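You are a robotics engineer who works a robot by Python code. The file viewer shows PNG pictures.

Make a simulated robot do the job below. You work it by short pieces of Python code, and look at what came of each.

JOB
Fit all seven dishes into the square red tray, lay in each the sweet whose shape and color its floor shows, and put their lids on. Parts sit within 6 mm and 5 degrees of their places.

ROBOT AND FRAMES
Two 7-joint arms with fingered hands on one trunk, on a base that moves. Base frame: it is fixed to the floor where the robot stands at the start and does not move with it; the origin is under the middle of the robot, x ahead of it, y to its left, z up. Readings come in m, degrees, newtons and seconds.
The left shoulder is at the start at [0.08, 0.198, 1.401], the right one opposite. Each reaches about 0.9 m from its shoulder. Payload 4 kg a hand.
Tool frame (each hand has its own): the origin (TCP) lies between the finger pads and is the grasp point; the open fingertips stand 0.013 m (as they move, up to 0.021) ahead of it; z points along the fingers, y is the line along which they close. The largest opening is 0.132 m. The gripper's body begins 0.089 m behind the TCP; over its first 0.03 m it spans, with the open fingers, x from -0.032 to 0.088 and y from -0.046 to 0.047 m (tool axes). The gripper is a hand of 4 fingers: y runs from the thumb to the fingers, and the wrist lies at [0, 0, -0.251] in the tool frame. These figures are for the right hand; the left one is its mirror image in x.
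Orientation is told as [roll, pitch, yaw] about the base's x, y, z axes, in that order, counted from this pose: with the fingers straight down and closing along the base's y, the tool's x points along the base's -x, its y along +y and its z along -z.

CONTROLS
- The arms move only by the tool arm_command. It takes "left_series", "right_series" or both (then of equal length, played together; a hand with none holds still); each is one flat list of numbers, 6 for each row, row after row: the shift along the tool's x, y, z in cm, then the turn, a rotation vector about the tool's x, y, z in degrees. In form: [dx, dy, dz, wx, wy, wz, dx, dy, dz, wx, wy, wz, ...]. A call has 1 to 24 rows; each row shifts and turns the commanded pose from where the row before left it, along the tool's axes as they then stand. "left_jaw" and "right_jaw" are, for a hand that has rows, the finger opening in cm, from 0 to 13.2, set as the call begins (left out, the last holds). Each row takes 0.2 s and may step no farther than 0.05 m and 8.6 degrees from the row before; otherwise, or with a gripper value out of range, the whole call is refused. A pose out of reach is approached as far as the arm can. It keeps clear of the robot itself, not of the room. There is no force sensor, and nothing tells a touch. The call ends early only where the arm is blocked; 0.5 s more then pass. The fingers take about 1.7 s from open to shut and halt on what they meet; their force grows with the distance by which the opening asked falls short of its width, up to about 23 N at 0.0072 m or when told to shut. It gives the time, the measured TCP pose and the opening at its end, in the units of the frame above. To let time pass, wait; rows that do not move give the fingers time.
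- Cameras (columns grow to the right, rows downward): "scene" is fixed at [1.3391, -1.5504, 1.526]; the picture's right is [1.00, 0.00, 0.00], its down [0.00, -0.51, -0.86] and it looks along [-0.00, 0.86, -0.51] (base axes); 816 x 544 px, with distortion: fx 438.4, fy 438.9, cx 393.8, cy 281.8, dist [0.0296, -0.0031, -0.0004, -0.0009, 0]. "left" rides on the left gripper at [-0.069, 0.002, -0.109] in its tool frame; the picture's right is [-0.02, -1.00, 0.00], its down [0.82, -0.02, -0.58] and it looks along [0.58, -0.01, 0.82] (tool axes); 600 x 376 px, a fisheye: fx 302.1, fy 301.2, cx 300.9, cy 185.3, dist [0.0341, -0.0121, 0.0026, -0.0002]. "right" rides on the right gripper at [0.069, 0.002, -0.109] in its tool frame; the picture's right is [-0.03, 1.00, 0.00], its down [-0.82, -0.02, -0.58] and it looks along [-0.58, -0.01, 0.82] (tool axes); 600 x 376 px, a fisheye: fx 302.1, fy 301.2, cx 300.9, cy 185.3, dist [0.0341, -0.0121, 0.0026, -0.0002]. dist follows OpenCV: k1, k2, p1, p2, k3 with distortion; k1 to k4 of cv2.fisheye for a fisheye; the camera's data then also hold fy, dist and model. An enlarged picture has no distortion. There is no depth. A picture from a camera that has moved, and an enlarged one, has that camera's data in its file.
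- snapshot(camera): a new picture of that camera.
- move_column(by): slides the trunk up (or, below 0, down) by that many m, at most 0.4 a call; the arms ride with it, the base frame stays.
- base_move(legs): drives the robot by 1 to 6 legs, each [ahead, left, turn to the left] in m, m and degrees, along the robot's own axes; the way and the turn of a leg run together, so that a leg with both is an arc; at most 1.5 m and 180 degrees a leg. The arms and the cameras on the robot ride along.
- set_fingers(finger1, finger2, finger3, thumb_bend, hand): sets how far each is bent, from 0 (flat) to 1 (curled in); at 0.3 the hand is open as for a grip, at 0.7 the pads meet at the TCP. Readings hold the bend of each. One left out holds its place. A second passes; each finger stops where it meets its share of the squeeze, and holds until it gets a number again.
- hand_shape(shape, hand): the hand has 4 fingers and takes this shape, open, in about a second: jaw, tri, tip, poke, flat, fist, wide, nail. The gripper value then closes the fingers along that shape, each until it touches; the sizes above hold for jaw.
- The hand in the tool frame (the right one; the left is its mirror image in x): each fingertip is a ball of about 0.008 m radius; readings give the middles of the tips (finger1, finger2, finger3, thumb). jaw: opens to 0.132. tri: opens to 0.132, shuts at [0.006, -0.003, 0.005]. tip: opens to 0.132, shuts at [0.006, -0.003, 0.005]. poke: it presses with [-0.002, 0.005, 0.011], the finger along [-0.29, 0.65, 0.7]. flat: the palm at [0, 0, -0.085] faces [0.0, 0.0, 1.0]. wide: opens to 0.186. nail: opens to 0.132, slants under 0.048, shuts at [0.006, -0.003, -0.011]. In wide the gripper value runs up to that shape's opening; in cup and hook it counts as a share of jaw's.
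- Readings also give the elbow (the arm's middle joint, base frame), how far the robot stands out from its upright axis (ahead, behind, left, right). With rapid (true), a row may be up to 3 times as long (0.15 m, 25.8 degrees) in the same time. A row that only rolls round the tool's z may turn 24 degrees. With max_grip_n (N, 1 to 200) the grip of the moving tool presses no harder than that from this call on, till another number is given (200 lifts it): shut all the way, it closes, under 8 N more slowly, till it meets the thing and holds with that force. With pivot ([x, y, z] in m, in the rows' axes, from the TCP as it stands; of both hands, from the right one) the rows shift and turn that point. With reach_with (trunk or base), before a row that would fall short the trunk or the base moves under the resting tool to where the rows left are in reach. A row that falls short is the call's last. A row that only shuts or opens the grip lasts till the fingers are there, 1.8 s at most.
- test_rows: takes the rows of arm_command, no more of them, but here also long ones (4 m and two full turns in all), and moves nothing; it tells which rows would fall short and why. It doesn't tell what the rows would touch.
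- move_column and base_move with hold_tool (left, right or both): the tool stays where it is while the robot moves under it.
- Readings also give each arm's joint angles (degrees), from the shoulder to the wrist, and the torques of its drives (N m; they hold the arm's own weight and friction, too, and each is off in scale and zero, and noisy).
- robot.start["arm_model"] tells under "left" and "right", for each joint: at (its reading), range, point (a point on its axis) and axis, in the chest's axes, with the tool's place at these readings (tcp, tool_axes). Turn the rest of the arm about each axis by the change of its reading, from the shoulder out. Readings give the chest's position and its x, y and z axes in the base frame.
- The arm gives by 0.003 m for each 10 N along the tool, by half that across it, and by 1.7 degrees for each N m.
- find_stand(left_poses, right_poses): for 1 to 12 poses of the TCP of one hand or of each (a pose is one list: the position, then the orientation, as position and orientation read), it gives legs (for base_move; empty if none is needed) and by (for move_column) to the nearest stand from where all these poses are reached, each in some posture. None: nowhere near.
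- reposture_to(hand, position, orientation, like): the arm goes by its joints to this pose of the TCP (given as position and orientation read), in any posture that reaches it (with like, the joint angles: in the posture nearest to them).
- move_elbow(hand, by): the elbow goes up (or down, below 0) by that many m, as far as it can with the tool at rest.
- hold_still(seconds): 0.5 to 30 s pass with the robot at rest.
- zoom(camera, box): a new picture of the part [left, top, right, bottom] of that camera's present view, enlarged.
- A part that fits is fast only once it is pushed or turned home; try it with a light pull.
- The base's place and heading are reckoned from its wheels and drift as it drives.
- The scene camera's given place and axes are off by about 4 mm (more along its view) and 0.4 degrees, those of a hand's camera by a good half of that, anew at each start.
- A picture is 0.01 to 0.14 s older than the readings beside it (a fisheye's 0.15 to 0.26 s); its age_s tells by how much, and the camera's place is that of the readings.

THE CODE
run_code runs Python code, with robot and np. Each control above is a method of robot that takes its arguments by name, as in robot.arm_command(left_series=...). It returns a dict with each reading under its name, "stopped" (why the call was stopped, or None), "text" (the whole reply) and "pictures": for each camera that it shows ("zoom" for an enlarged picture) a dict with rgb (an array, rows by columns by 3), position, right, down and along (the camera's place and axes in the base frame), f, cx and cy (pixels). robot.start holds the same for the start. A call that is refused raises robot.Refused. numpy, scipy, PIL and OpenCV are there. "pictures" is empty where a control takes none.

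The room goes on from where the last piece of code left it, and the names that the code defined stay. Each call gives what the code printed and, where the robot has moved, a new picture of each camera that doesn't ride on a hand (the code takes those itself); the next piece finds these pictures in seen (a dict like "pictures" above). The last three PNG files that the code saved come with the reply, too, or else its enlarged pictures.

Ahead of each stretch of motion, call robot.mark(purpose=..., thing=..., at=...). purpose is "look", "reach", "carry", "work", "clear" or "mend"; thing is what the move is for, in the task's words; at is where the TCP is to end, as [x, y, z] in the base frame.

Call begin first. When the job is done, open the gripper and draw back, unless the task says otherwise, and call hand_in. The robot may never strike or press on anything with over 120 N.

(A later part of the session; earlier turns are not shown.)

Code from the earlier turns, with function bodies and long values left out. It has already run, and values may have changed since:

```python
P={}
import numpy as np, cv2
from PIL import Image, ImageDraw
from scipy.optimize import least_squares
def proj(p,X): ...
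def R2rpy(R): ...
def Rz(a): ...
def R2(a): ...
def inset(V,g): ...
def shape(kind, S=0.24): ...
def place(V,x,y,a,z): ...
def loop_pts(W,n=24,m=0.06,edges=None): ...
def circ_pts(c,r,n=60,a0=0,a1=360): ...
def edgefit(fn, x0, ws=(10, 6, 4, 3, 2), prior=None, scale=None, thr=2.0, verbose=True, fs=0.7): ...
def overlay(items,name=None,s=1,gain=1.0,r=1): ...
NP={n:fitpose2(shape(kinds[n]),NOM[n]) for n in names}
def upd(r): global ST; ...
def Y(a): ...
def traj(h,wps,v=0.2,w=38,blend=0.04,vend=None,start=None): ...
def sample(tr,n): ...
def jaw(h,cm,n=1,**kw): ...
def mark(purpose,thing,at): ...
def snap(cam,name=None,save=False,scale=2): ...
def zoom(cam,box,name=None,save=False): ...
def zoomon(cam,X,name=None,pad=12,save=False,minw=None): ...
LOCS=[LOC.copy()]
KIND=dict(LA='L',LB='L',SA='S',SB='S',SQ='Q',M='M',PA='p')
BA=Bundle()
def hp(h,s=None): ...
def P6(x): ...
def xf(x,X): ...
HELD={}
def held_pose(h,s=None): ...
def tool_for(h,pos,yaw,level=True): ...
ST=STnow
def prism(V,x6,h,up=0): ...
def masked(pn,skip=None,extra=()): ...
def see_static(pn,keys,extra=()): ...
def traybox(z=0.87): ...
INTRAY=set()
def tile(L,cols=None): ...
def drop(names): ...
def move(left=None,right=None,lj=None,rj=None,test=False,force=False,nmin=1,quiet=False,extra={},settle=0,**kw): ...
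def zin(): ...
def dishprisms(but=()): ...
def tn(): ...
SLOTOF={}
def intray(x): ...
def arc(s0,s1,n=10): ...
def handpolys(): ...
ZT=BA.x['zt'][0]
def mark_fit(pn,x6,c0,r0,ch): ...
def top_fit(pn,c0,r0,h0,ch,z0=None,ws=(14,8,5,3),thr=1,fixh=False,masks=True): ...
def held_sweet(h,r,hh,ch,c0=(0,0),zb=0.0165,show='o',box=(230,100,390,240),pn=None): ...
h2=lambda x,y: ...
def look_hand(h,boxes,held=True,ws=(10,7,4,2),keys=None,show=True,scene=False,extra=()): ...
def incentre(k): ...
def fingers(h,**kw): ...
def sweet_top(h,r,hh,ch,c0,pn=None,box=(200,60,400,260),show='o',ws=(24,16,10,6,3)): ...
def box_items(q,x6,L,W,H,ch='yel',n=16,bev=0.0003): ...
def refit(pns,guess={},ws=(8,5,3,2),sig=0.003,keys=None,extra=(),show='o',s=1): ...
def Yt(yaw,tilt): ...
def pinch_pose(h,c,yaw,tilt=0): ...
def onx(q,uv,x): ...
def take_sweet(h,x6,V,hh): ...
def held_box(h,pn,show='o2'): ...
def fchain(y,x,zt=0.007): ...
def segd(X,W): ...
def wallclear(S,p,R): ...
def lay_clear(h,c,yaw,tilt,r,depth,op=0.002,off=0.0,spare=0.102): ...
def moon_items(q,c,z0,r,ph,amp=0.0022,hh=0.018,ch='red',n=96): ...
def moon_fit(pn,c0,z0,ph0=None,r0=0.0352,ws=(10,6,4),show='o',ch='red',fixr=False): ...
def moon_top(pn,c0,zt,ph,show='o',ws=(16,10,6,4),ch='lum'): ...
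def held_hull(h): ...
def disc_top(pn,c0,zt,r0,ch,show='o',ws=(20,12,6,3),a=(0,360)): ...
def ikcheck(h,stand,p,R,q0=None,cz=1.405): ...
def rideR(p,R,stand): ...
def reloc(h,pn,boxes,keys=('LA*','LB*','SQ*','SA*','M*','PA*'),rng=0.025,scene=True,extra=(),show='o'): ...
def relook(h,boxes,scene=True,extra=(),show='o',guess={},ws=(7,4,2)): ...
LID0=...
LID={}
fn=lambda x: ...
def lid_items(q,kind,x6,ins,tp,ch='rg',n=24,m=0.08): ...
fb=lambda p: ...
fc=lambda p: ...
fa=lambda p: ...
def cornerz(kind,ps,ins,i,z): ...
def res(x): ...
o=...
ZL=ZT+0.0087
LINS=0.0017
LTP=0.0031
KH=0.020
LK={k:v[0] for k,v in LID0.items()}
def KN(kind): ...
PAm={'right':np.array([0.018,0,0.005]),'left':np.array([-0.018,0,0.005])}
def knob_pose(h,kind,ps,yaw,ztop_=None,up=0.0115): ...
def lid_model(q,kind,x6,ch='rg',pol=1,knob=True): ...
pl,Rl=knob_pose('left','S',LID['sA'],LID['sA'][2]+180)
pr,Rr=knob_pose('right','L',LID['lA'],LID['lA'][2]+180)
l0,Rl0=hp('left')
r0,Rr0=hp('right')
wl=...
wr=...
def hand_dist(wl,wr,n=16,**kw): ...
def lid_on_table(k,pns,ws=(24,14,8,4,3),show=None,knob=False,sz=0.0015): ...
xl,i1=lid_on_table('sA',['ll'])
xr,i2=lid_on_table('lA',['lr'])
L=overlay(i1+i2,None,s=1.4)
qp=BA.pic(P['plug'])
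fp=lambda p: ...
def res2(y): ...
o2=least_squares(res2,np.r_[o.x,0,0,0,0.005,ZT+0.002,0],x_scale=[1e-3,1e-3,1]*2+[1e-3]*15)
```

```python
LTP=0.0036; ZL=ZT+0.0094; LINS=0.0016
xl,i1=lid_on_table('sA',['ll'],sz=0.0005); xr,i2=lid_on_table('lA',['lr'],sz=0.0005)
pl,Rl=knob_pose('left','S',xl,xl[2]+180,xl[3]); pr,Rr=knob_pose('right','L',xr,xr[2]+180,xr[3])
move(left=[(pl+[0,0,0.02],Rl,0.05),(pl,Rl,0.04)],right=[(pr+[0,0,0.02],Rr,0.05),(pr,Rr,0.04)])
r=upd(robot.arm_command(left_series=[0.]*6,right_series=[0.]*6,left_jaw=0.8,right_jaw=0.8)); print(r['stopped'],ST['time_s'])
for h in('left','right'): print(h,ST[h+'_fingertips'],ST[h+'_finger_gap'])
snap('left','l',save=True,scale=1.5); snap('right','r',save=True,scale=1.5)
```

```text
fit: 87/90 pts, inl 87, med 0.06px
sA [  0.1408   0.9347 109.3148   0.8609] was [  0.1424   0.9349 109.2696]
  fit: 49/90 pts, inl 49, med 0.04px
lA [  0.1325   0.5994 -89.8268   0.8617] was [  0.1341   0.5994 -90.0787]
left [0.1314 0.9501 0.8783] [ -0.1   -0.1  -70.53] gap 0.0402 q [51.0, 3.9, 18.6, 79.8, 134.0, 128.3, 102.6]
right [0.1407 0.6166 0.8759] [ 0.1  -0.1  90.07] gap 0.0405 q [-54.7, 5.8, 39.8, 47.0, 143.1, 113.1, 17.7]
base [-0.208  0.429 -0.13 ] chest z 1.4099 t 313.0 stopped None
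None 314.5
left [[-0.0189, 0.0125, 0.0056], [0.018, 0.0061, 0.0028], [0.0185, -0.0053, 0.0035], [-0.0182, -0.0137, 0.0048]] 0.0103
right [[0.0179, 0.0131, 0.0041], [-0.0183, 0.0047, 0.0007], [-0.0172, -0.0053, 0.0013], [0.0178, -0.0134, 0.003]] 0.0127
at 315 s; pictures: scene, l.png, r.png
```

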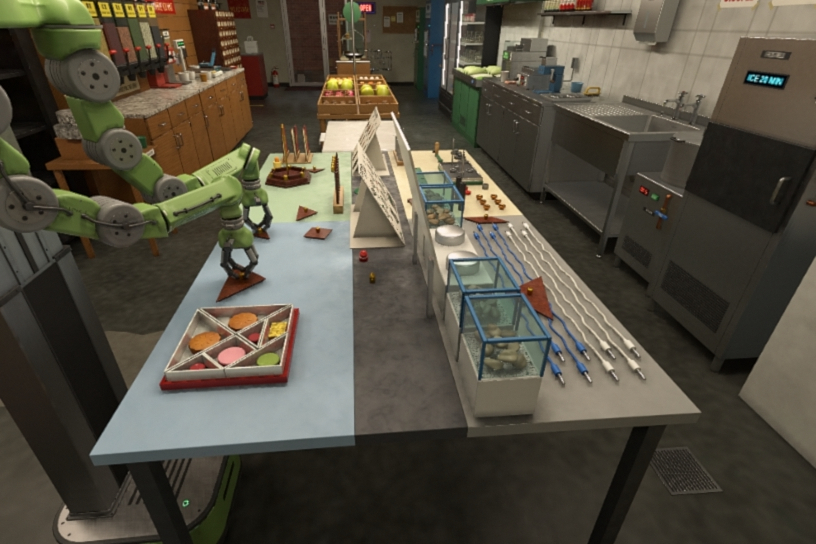

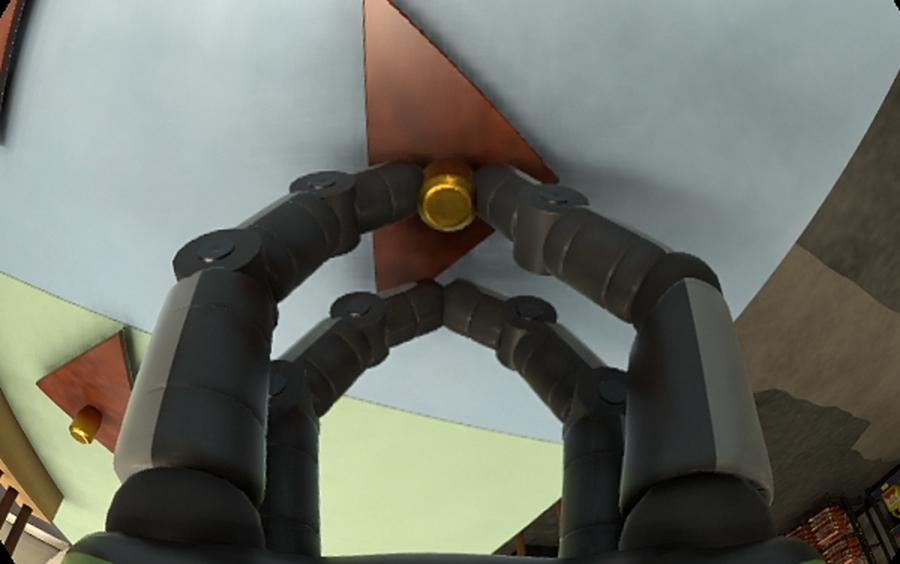

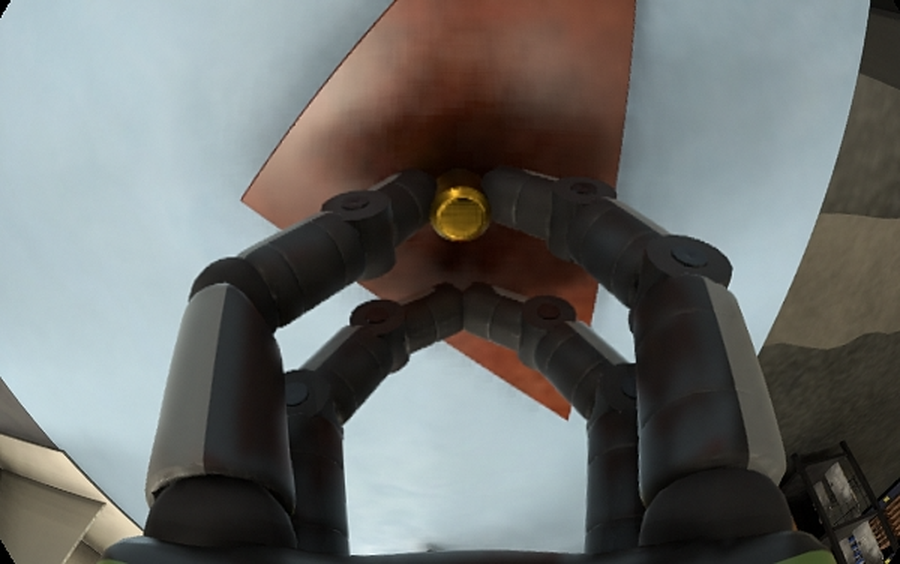

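```python
def take_lid(h,k,x):
    kind=LK[k]; tp,tR=hp(h); p=np.array([x[0],x[1],x[3]]); R=Rz(x[2])
    HELD[h]=dict(key=k,kind=kind,V=inset(shape(kind),LINS),h=0.0095,rel=(tR.T@(p-tp),tR.T@R))
def held_lid(h,pns,ws=(10,6,4,2),show=None,ch='rg',pol=1,sig=(0.002,0.002,0.001,3,3,3),knob=True,thr=1):
    qs=[BA.pic(masked(pn,skip=h)) for pn in pns]; x0=held_pose(h); kind=HELD[h]['kind']
    def fn(x):
        its=[]
        for q in qs:
            its+=lid_model(q,kind,x,ch,pol,knob=False)
            if knob and q['cam']==h:
                q2=dict(q); q2.pop('_mask',None); c=xf(x,KN(kind)+[0,0,KH-0.0022]); az=np.degrees(np.arctan2(*(q['position'][:2]-c[:2])[::-1]))
                its.append((q2,*circ_pts(c,KR,20,az+180-75,az+180+75),'yel',1))
        return its
    x=edgefit(fn,x0,ws=ws,scale=[1e-3]*3+[1]*3,thr=thr,prior=lambda x:(x-x0)/np.array(sig))
    tp,tR=hp(h); p,R=P6(x); HELD[h]['rel']=(tR.T@(p-tp),tR.T@R)
    print(h,'lid at',x.round(4),'knob in tool',(tR.T@(xf(x,KN(kind))-tp)).round(4),'moved',(x-x0).round(4))
    if show: overlay(fn(x),show,s=1.5)
    return x,fn(x)
KR=0.0078
LID['sA']=xl[:3]; LID['lA']=xr[:3]
zoom('left',(215,0,405,215),'ll2'); zoom('right',(145,0,445,300),'lr2')
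xl2,_=lid_on_table('sA',['ll2'],ws=(10,6,4,2),sz=0.001); xr2,_=lid_on_table('lA',['lr2'],ws=(10,6,4,2),sz=0.001)
take_lid('left','sA',xl2); take_lid('right','lA',xr2)
_,i1=held_lid('left',['ll2']); _,i2=held_lid('right',['lr2']); overlay(i1+i2,'o',s=1.4)
```

```text
fit: 57/90 pts, inl 57, med 0.05px
sA [  0.1407   0.9356 109.2523   0.861 ] was [  0.1408   0.9347 109.3148]
  fit: 39/90 pts, inl 37, med 0.11px
lA [  0.1308   0.6002 -89.7488   0.8599] was [  0.1325   0.5994 -89.8268]
  fit: 77/110 pts, inl 76, med 0.06px
left lid at [  0.1407   0.9356   0.861    0.0076  -0.1078 109.2622] knob in tool [-0.0165 -0.0004  0.0163] moved [ 0.     -0.     -0.      0.0076 -0.1078  0.0099]
  fit: 59/110 pts, inl 59, med 0.08px
right lid at [  0.1307   0.6002   0.8604   1.2813  -0.2045 -89.7431] knob in tool [0.016  0.0001 0.0148] moved [-0.0001  0.      0.0005  1.2813 -0.2045  0.0057]
at 315 s; pictures: o.png
```

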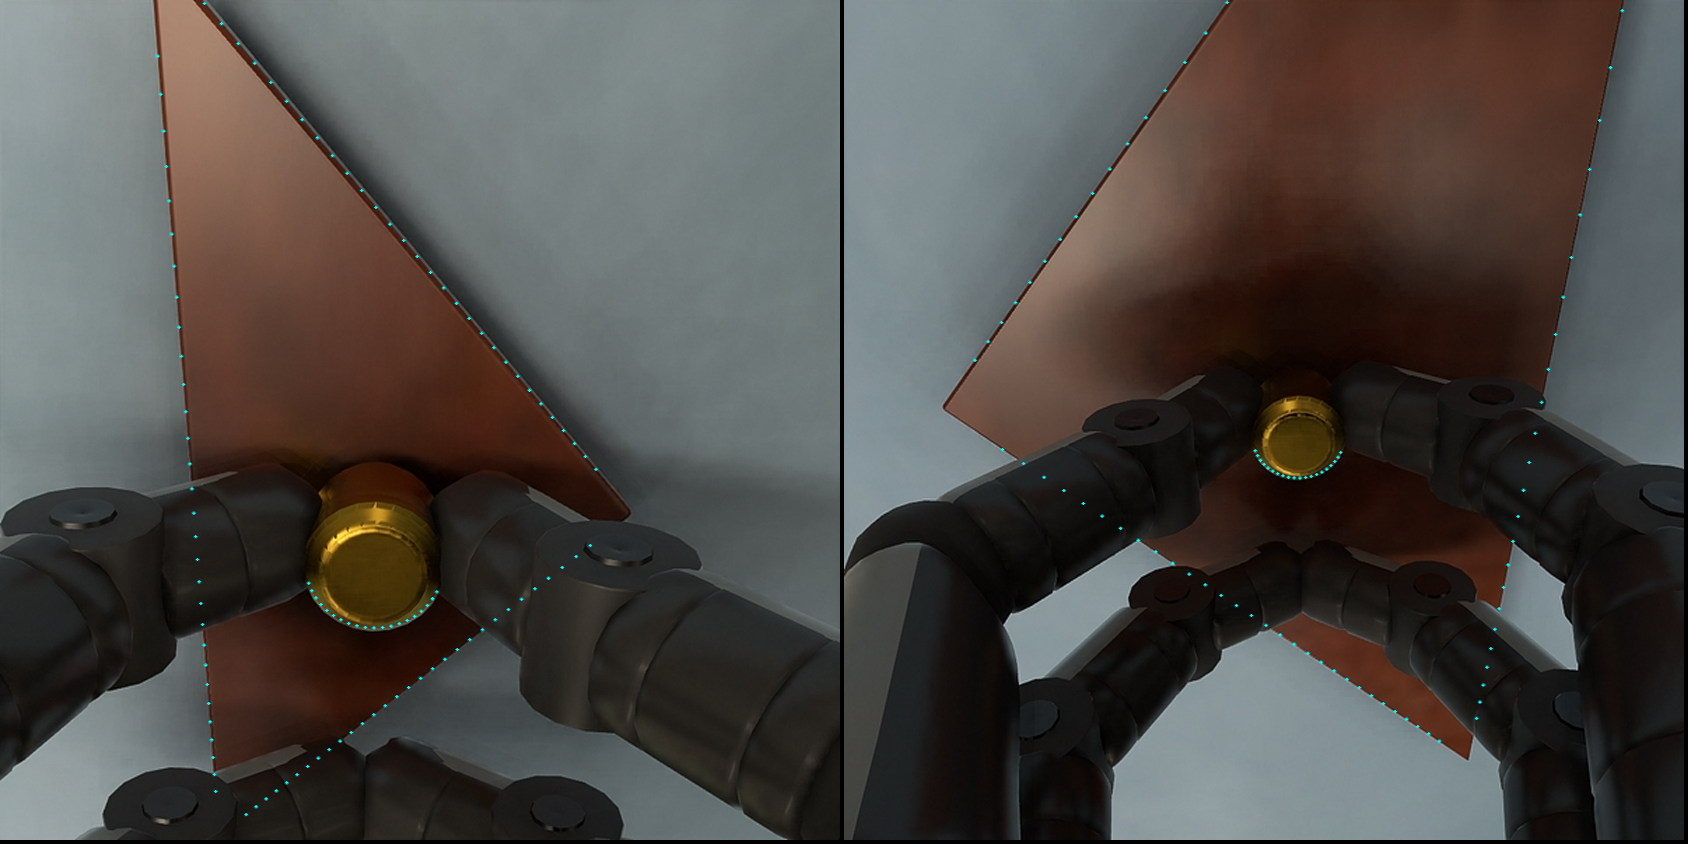

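```python
ZS=zin()+LTP
def lid_tool(h,key,dz,shift=(0,0),level=True):
    x=BA.x[key]; cur=held_pose(h)[5]; per={'Q':90,'p':180}.get(HELD[h]['kind'],360); a=HELD[h].get('ang'); a=x[2] if a is None else a+((x[2]-a+per/2)%per-per/2)
    return tool_for(h,[x[0]+shift[0],x[1]+shift[1],ZS+dz],a,level)
pr,Rr=lid_tool('right','LB*',0.014,level=False); r0,Rr0=hp('right'); l0,Rl0=hp('left'); print(pr,R2rpy(Rr))
mark('carry','large lid',pr-[0,0,0.014])
wr=[(r0+[0,0,0.01],Rr0,0.04),(r0+[0.002,-0.004,0.065],Rr0,0.1),(pr+[0.0,0.04,0.018],Rr,0.15),(pr,Rr,0.07)]
wl=[(l0+[0,0,0.01],Rl0,0.04),(l0+[0.002,-0.004,0.065],Rl0,0.1),(np.array([0.22,0.76,0.95]),250,0.07)]
hand_dist(wl,wr)
move(left=wl,right=wr,settle=2)
snap('left','l',save=True,scale=1.2); snap('right','r',save=True,scale=1.5)
zoomon('scene',np.vstack([traybox(0.85),traybox(0.93)]),'s',save=True)
```

```text
[0.2114 0.3575 0.9245] [ 0.      0.     -0.0854]
[0.33, 0.33, 0.33, 0.33, 0.34, 0.34, 0.35, 0.36, 0.37, 0.37, 0.38, 0.39, 0.4, 0.4, 0.4, 0.4, 0.4]
left [0.2184 0.7595 0.9495] [   0.1     0.   -110.33] gap 0.0098 q [20.8, -10.2, 36.7, 87.8, 117.2, 151.2, 76.0]
right [0.2122 0.358  0.9268] [-0.1   0.1   0.17] gap 0.0119 q [-20.4, -19.4, 50.0, 76.1, 128.9, 135.8, 59.3]
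base [-0.208  0.429 -0.13 ] chest z 1.4087 t 319.3 stopped None
at 319 s; pictures: scene, l.png, r.png, s.png
```

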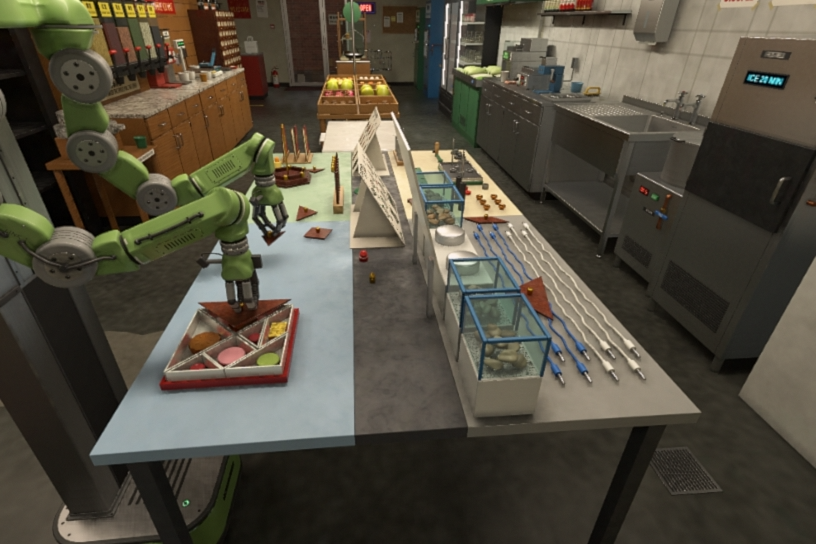

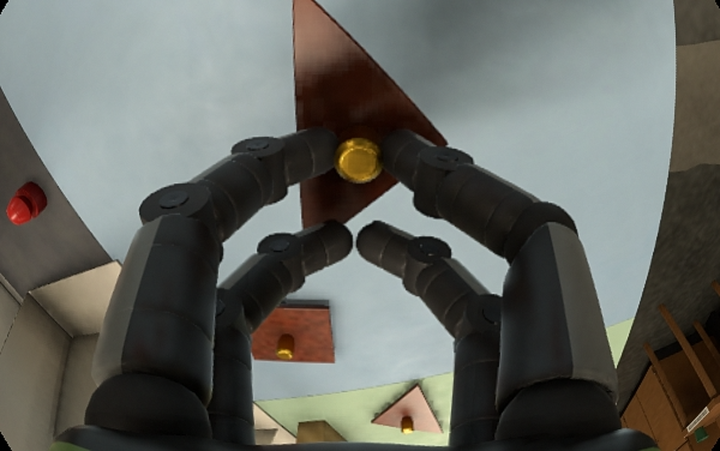

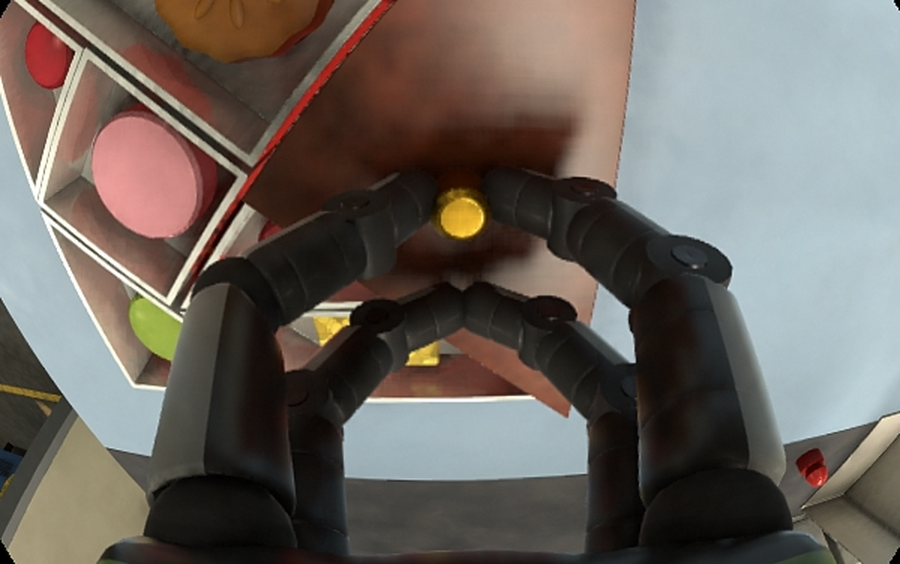

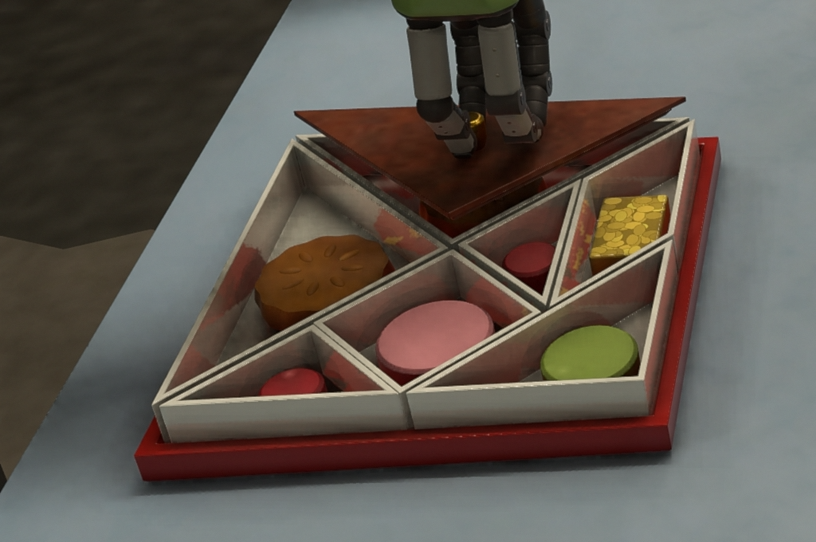

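```python
ON={}   # dish key -> pose of the lid that lies on it
def lidprisms(): return [prism(inset(shape(KIND[k]),LINS),ON[k],0.004,0.0) for k in ON]+[np.vstack([circ_pts(xf(ON[k],KN(KIND[k])+[0,0,z]),0.009,12)[0] for z in (0,KH)]) for k in ON]
n=relook('right',[(0,0,230,270),(180,190,430,330)],scene=True,show='o2',ws=(7,4,2))
zoom('right',(145,0,445,300),'lr3')
x,it=held_lid('right',['lr3','s'],ch='col',pol=0,ws=(7,4,2),show='o'); print('dish',BA.x['LB*'].round(4),ZS)
```

```text
pts 1380 inl 1369 med 0.17
offsets {'L1': [-1.7, 0.0], 'L2': [-1.6, 1.8], 'M': [1.3, -1.0], 'S1': [1.2, -0.6], 'Q': [0.1, -0.8], 'S2': [1.3, 2.5], 'P': [1.4, 1.0]}
gaps [('L1|wallu-', 1.9), ('L1|L2', 2.6), ('L1|S1', 3.5), ('L1|Q', 3.0), ('L2|wallu-', 3.0), ('L2|wallv+', 1.7), ('L2|S2', 3.1), ('L2|P', 3.5), ('M|wallu+', 2.0), ('M|wallv-', 2.4), ('M|S1', 2.7), ('M|Q', 2.1), ('M|P', 2.3), ('S1|wallv-', 2.6), ('S1|Q', 0.6), ('Q|wallv-', 3.1), ('S2|P', 1.3), ('P|wallu+', 2.0), ('P|wallv+', 3.4)]
angles {'L1': 0.01, 'L2': -0.06, 'M': -0.18, 'P': 0.38, 'S1': -0.35, 'S2': -0.06, 'Q': -0.39}
right [0.2132 0.3572 0.926 ] [-0.19  0.06  0.05]
  fit: 101/200 pts, inl 85, med 0.22px
right lid at [   0.1964    0.3673    0.9116    3.9155   -0.6757 -179.8239] knob in tool [0.0167 0.0005 0.0137] moved [-0.0007  0.0003  0.0006  2.3805 -0.2356 -0.0006]
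dish [   0.1953    0.367  -180.0086] 0.8954862200011023
at 319 s; pictures: o2.png, o.png
```

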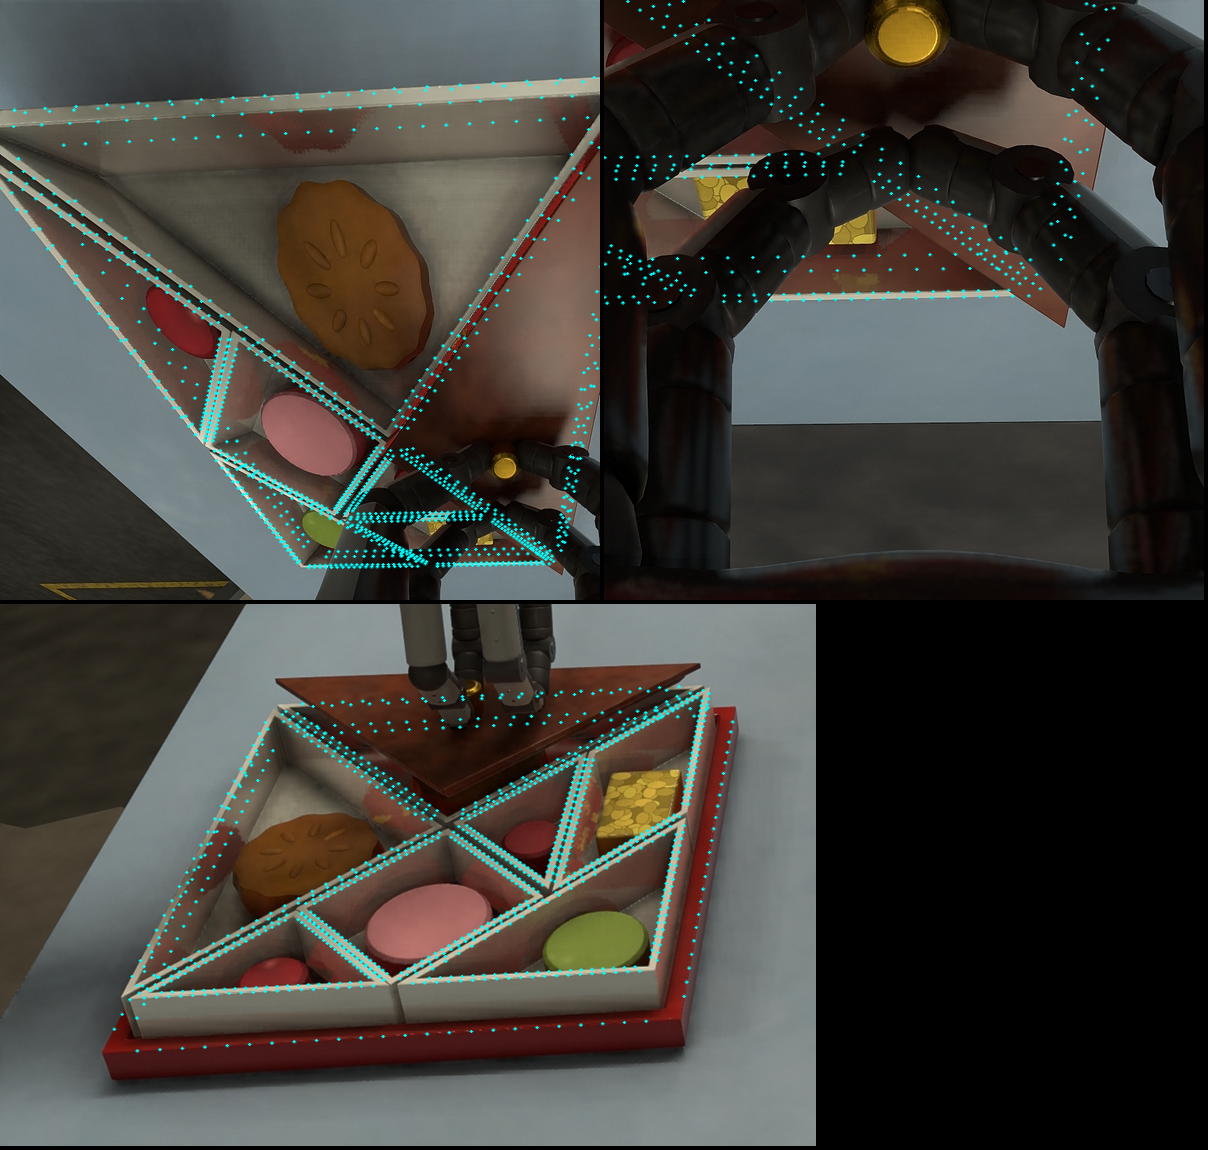

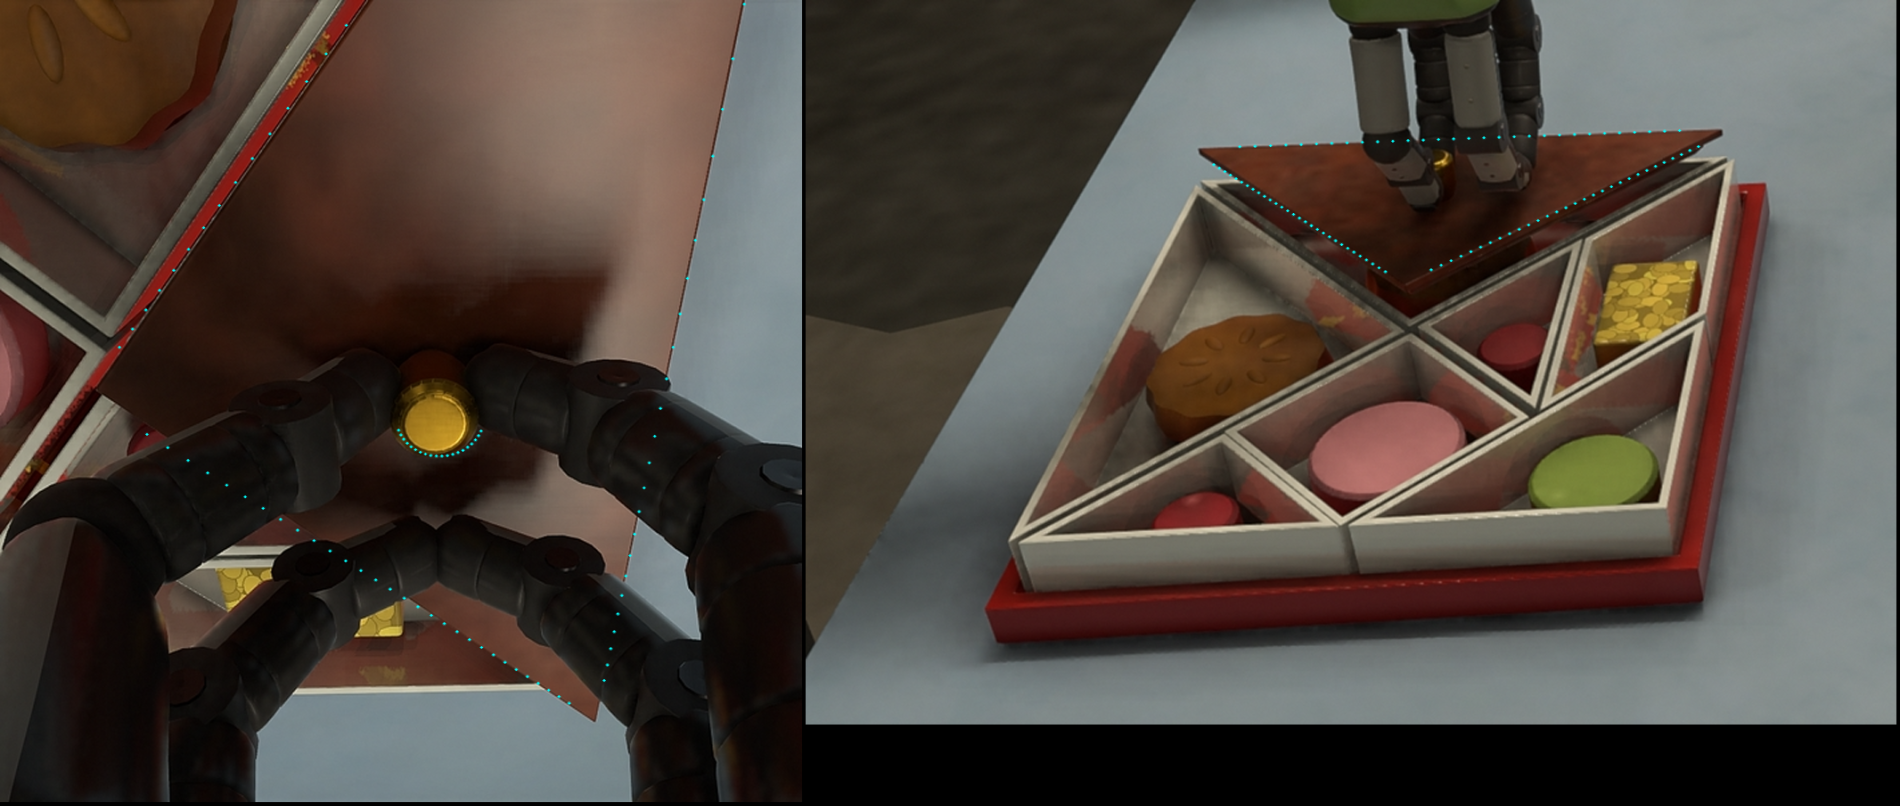

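```python
def lid_model(q,kind,x6,ch='rg',pol=1,knob=True):
    tp=0 if (q['cam']=='scene' and ch=='col') else LTP
    its=[(a,X,T,ch,pol) for a,X,T,_,_ in lid_items(q,kind,x6,LINS,tp,n=30)]
    if knob:
        X,T=circ_pts(KN(kind)+[0,0,KH],0.006,24); its.append((q,xf(x6,X),T@P6(x6)[1].T,'col',0))
    return its
tp,tR=hp('right'); xx=held_pose('right'); xx[3]=1.5; xx[2]-=0.0006; p,R=P6(xx); HELD['right']['rel']=(tR.T@(p-tp),tR.T@R)
zoom('right',(300,200,400,300),'lr4')
x,it=held_lid('right',['lr3','lr4','s'],ch='col',pol=0,ws=(4,3,2),show='o',thr=0.7); print('dish',BA.x['LB*'].round(4),ZS)
```

```text
fit: 143/310 pts, inl 118, med 0.46px
right lid at [   0.1968    0.3667    0.9106    1.6799   -0.879  -179.9836] knob in tool [ 0.0164 -0.0001  0.0151] moved [ 0.0004 -0.0006 -0.0004  0.1799 -0.2032 -0.1597]
dish [   0.1953    0.367  -180.0086] 0.8954862200011023
at 319 s; pictures: o.png
```

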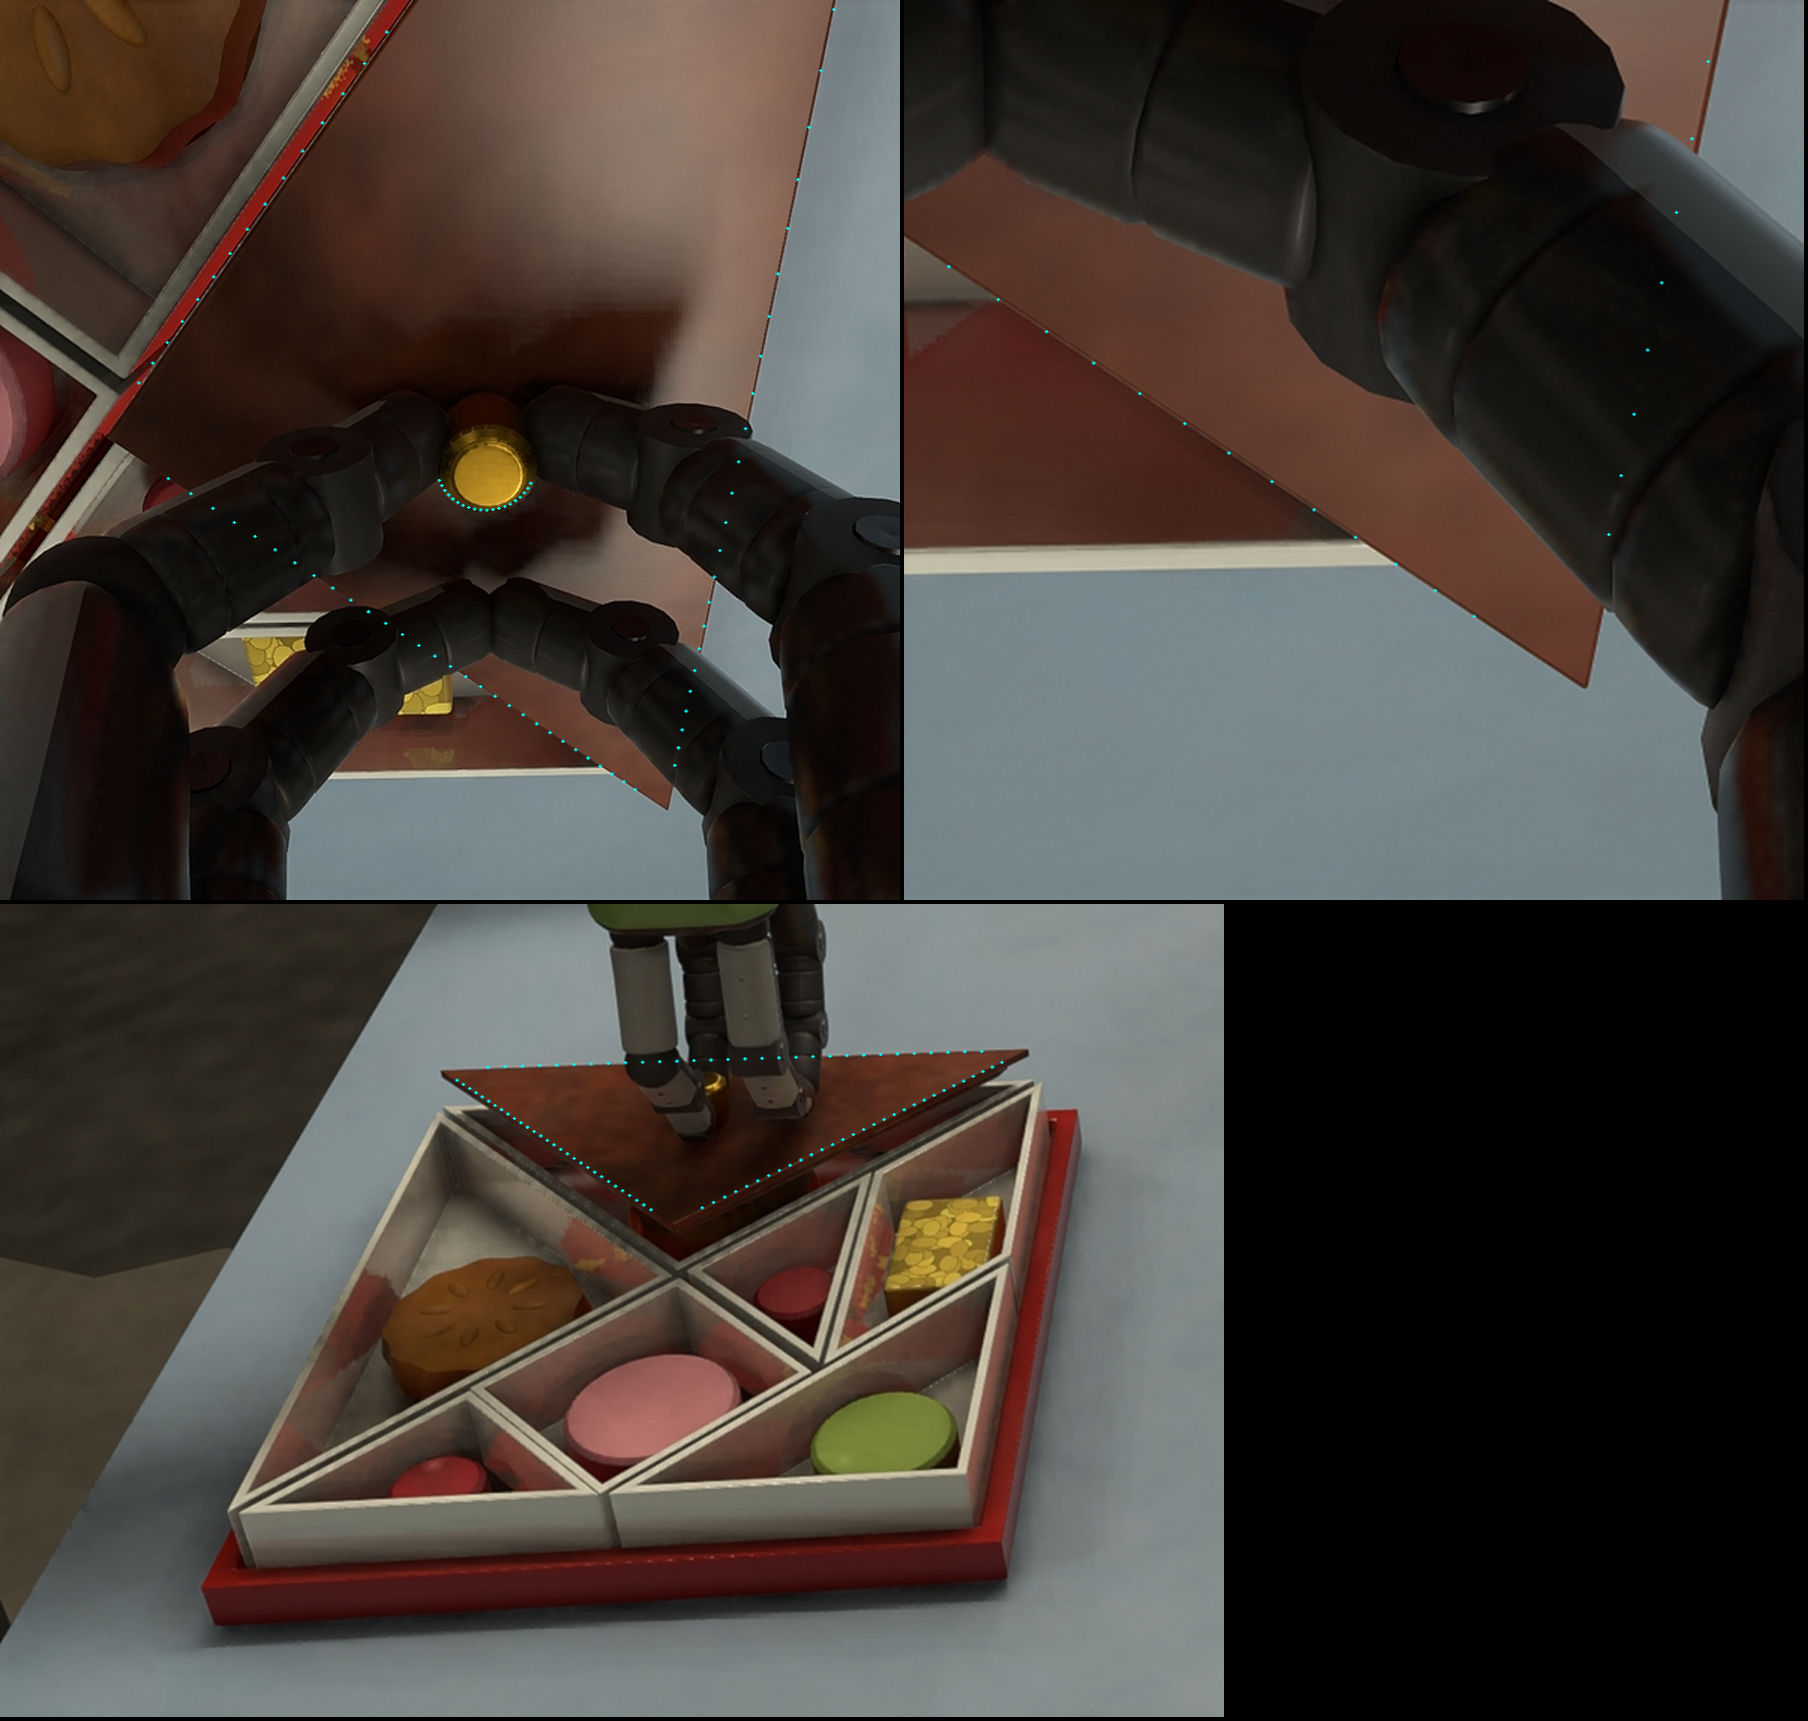

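```python
def seat_lid(h,key,press=0.0013,shift=(0,0)):
    p1,R1=lid_tool(h,key,-press,shift); dz=hp(h)[0][2]-p1[2]; print('down',round(dz,4))
    move(**{h:[(p1+[0,0,min(dz-0.002,0.0115)],R1,0.025),(p1+[0,0,0.003],R1,0.025),(p1,R1,0.015)]},settle=1)
seat_lid('right','LB*')
zoomon('scene',np.vstack([traybox(0.85),traybox(0.93)]),'s',save=True); snap('right','r',save=True,scale=1.5)
```

```text
down 0.0164
right [0.2115 0.358  0.9117] [ 1.6  -1.   -0.41] gap 0.012 q [-19.5, -19.4, 46.2, 78.5, 133.8, 130.7, 62.6]
base [-0.208  0.43  -0.312] chest z 1.4088 t 320.8 stopped None
at 321 s; pictures: scene, s.png, r.png
```

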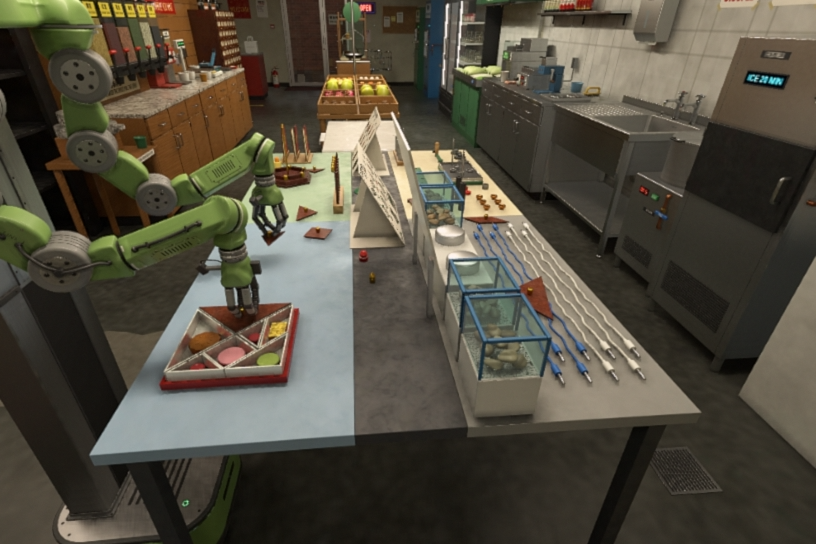

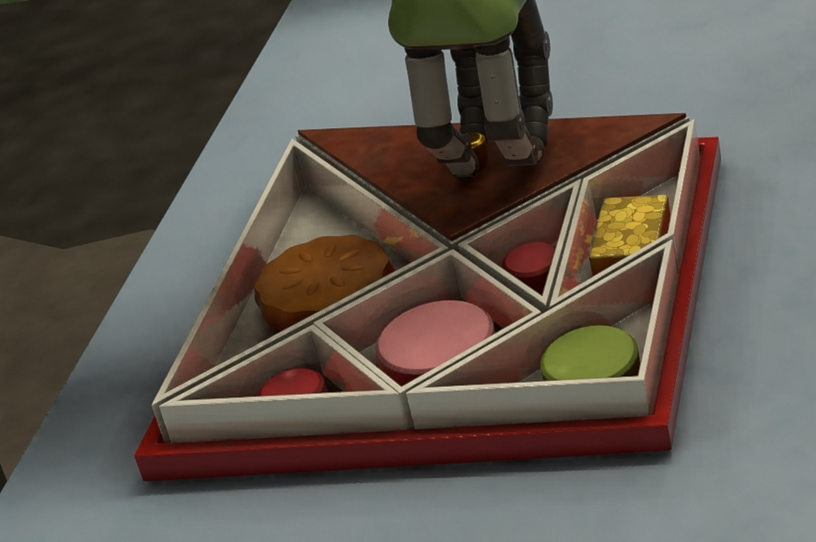

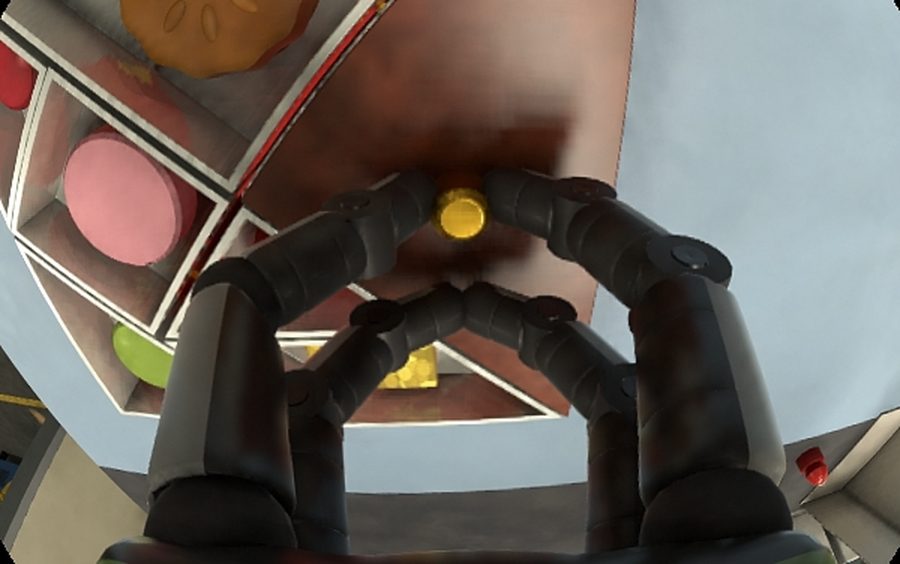

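```python
BA.add('zs',ZS,0.001)
def lidkey(k): return 'lid'+k
def static_lid_fn(k):
    kind=KIND[k]; V=inset(shape(kind),LINS)
    def fn(x,q):
        ps=x[lidkey(k)]; z=x['zs'][0]; W=place(V,*ps,0); W0=place(V,*BA.pr[lidkey(k)][0],0); out=[]; o=CAMP.get(id(q['rgb']),q['position']); CAMP[id(q['rgb'])]=o
        for i in range(len(V)):
            t=W0[(i+1)%len(V)]-W0[i]; face=(o-W0[i])[:2]@np.array([t[1],-t[0]])/np.linalg.norm(t)
            if face>0.03: out.append((*loop_pts(W+[0,0,z-LTP],24,0.08,edges=[i]),'lum',-1))
            elif face<-0.005: out.append((*loop_pts(W+[0,0,z],24,0.08,edges=[i]),'col',0))
        return out
    return fn
CAMP={}
def knobhull(k): return np.vstack([circ_pts(place(KN(KIND[k])[None,:2],*BA.x[lidkey(k)],z)[0],0.009,12)[0] for z in (ZS,ZS+KH)])
def lidhull(k): return prism(inset(shape(KIND[k]),LINS),[*BA.x[lidkey(k)][:2],ZS,0,0,BA.x[lidkey(k)][2]],0.0036)
def refit(pns,guess={},ws=(8,5,3,2),sig=0.003,extra=(),show='o',s=1,skip=(),quiet=False):
    ks=[k for k in sorted(INTRAY) if k not in ON and k not in skip]; ls=[k for k in ON if k not in skip]
    drop([n for n in BA.obs if n.split(':')[1] in INTRAY or n.split(':')[1].startswith('lid')])
    for k in ks+[lidkey(k) for k in ls]:
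        BA.x[k]=BA.x[k]+guess.get(k,0); BA.pr[k]=(BA.x[k].copy(),np.array([sig if k in guess else 0.0005]*2+[1.0 if k in guess else 0.3]))
    n=[]; kh=[knobhull(k) for k in ON]; lh=[lidhull(k) for k in ON]
    for pn in pns:
        n+=see_static(pn,['tray'],extra=dishprisms()+list(extra))
        if ks: n+=see_static(pn,ks,extra=list(extra)+kh+lh)
        pm=masked(pn,extra=list(extra)+kh)
        for k in ls: BA.see(f'{pn}:{lidkey(k)}',pm,[lidkey(k),'zs'],static_lid_fn(k),thr=1.2); n.append(f'{pn}:{lidkey(k)}')
    fr=list({('ex',P[pn]['cam'],P[pn]['st']['time_s']) for pn in pns if P[pn]['cam']!='scene'})+([('loc',len(LOCS)-1)] if any(P[pn]['cam']!='scene' for pn in pns) else [])+ks+[lidkey(k) for k in ls]
    for w in ws: BA.match(n,w); BA.solve(fr,2)
    r=np.concatenate([BA.res(BA.obs[k],BA.x) for k in n]); print('pts',len(r),'inl',np.sum(np.abs(r)<1),'med',np.median(np.abs(r)).round(2))
    f=lambda x,k:(((intray(x)[:2]-NP[SLOTOF[k]][:2])*1e3).round(1).tolist(),round(float((intray(x)[2]-NP[SLOTOF[k]][2]+45)%90-45),1))
    print('dishes',{SLOTOF[k]:f(BA.x[k],k) for k in ks},'lids',{SLOTOF[k]:f(BA.x[lidkey(k)],k) for k in ls})
    if show: BA.show(n,show,s=s)
    return n
def relook(h,boxes,scene=True,extra=(),show='o',guess={},ws=(7,4,2),skip=()):
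    t=tn(); pns=[]
    for i,b in enumerate(boxes): pns.append(f'{h}{t}_{i}'); zoom(h,b,pns[-1])
    if scene: zoomon('scene',np.vstack([traybox(0.85),traybox(0.93)]),'s'); P['s'+t]=P['s']; pns.append('s'+t)
    n=refit(pns,guess,ws=ws,extra=list(extra),show=show,skip=skip); print(h,hp(h)[0].round(4),R2rpy(hp(h)[1]).round(2)); return n
n=relook('right',[(0,0,230,290),(180,190,430,330)],show=None,skip=['LB*'],ws=(5,3,2))
zoom('right',(145,0,445,300),'lr3')
x,it=held_lid('right',['lr3','s'],ch='col',pol=0,ws=(4,3,2),show='o',thr=0.7); print('dish',BA.x['LB*'].round(4),ZS)
```

```text
pts 1195 inl 1187 med 0.14
dishes {'L1': ([-1.7, 0.1], -0.0), 'M': ([1.3, -0.9], -0.2), 'P': ([1.3, 1.2], 0.4), 'S1': ([1.1, -0.5], -0.3), 'S2': ([1.2, 2.6], -0.0), 'Q': ([0.1, -0.7], -0.4)} lids {}
right [0.2111 0.3573 0.9116] [ 1.54 -0.91 -0.32]
  fit: 122/200 pts, inl 94, med 0.51px
right lid at [  0.1957   0.3673   0.8962   0.4353   0.3379 179.2768] knob in tool [ 0.0158 -0.0002  0.015 ] moved [ 0.0006 -0.0001  0.      0.4802  0.2495 -0.398 ]
dish [   0.1953    0.367  -180.0086] 0.8954862200011023
at 321 s; pictures: o.png
```

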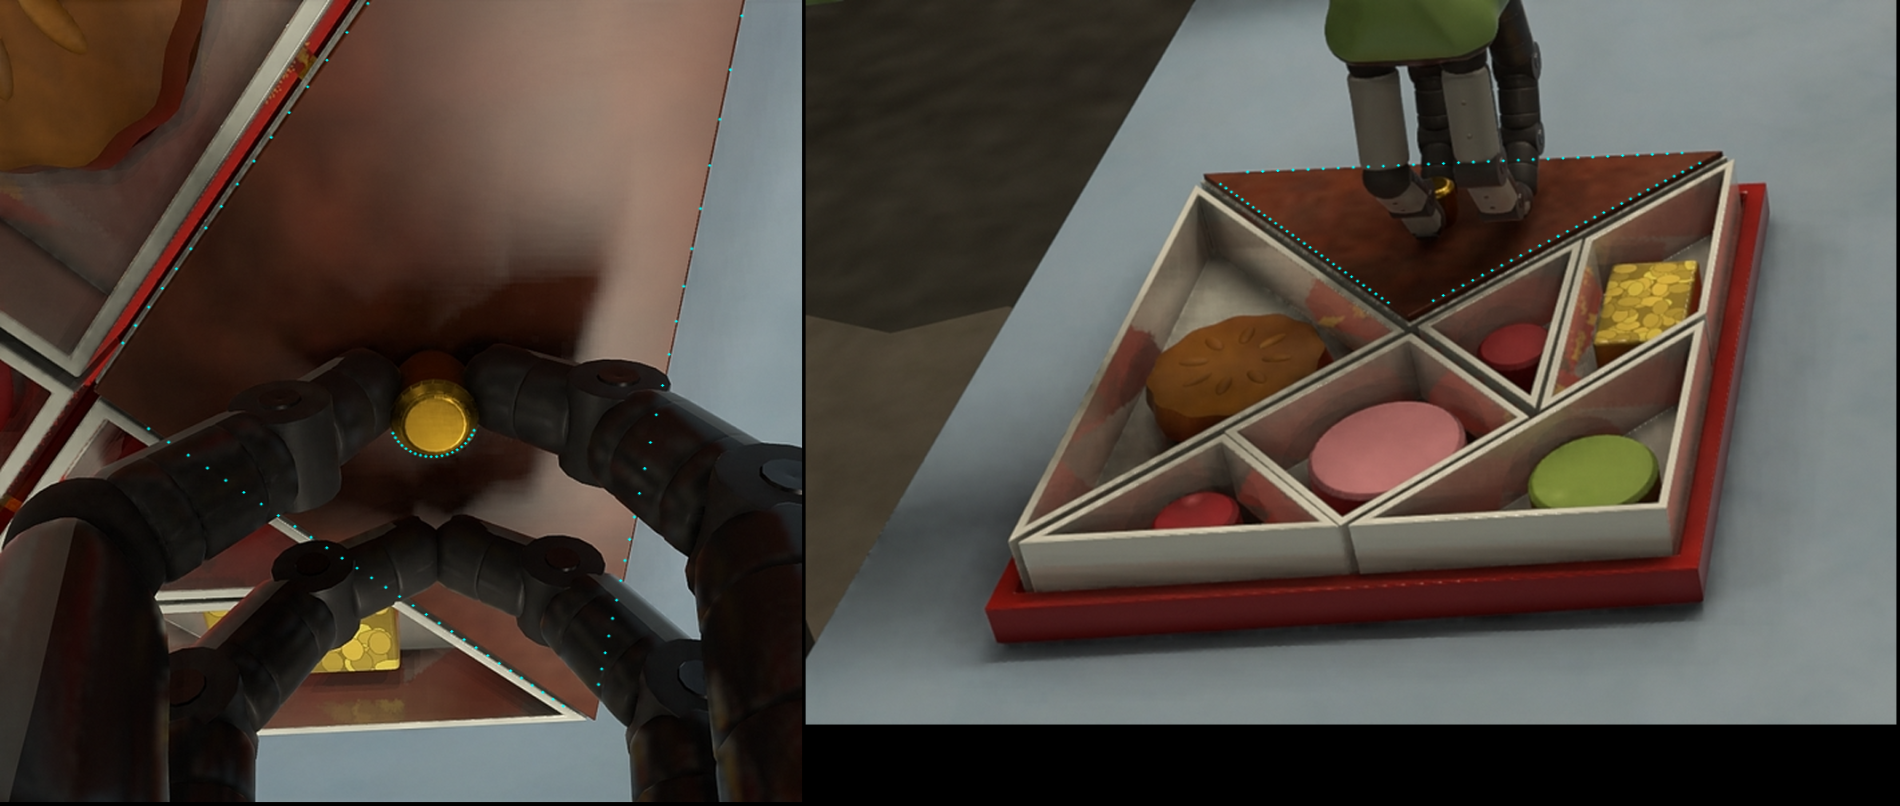

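```python
def lid_done(h,key,x,op=3.4):
    mark('clear','lid',hp(h)[0]+[0,0,0.05]); jaw(h,op); HELD.pop(h)
    ON[key]=np.r_[x[:2],ZS,0,0,x[5]]; BA.add(lidkey(key),[x[0],x[1],x[5]],[0.001,0.001,0.5])
lid_done('right','LB*',x)
# the small lid as it now hangs
zoom('left',(215,0,405,215),'ll3'); xs,it=held_lid('left',['ll3'],ws=(14,8,4,2),sig=(0.002,0.002,0.001,8,8,3),show='o')
```

```text
right gap 0.03 bend [0.64, 0.65, 0.65, 0.6] None
  fit: 78/110 pts, inl 78, med 0.19px
left lid at [ 0.2174  0.7415  0.9314  0.6714 -0.0598 69.2323] knob in tool [-0.0165 -0.0008  0.0177] moved [-0.0004  0.0002 -0.0015  0.9028  0.0476  0.0011]
at 323 s; pictures: scene, o.png
```

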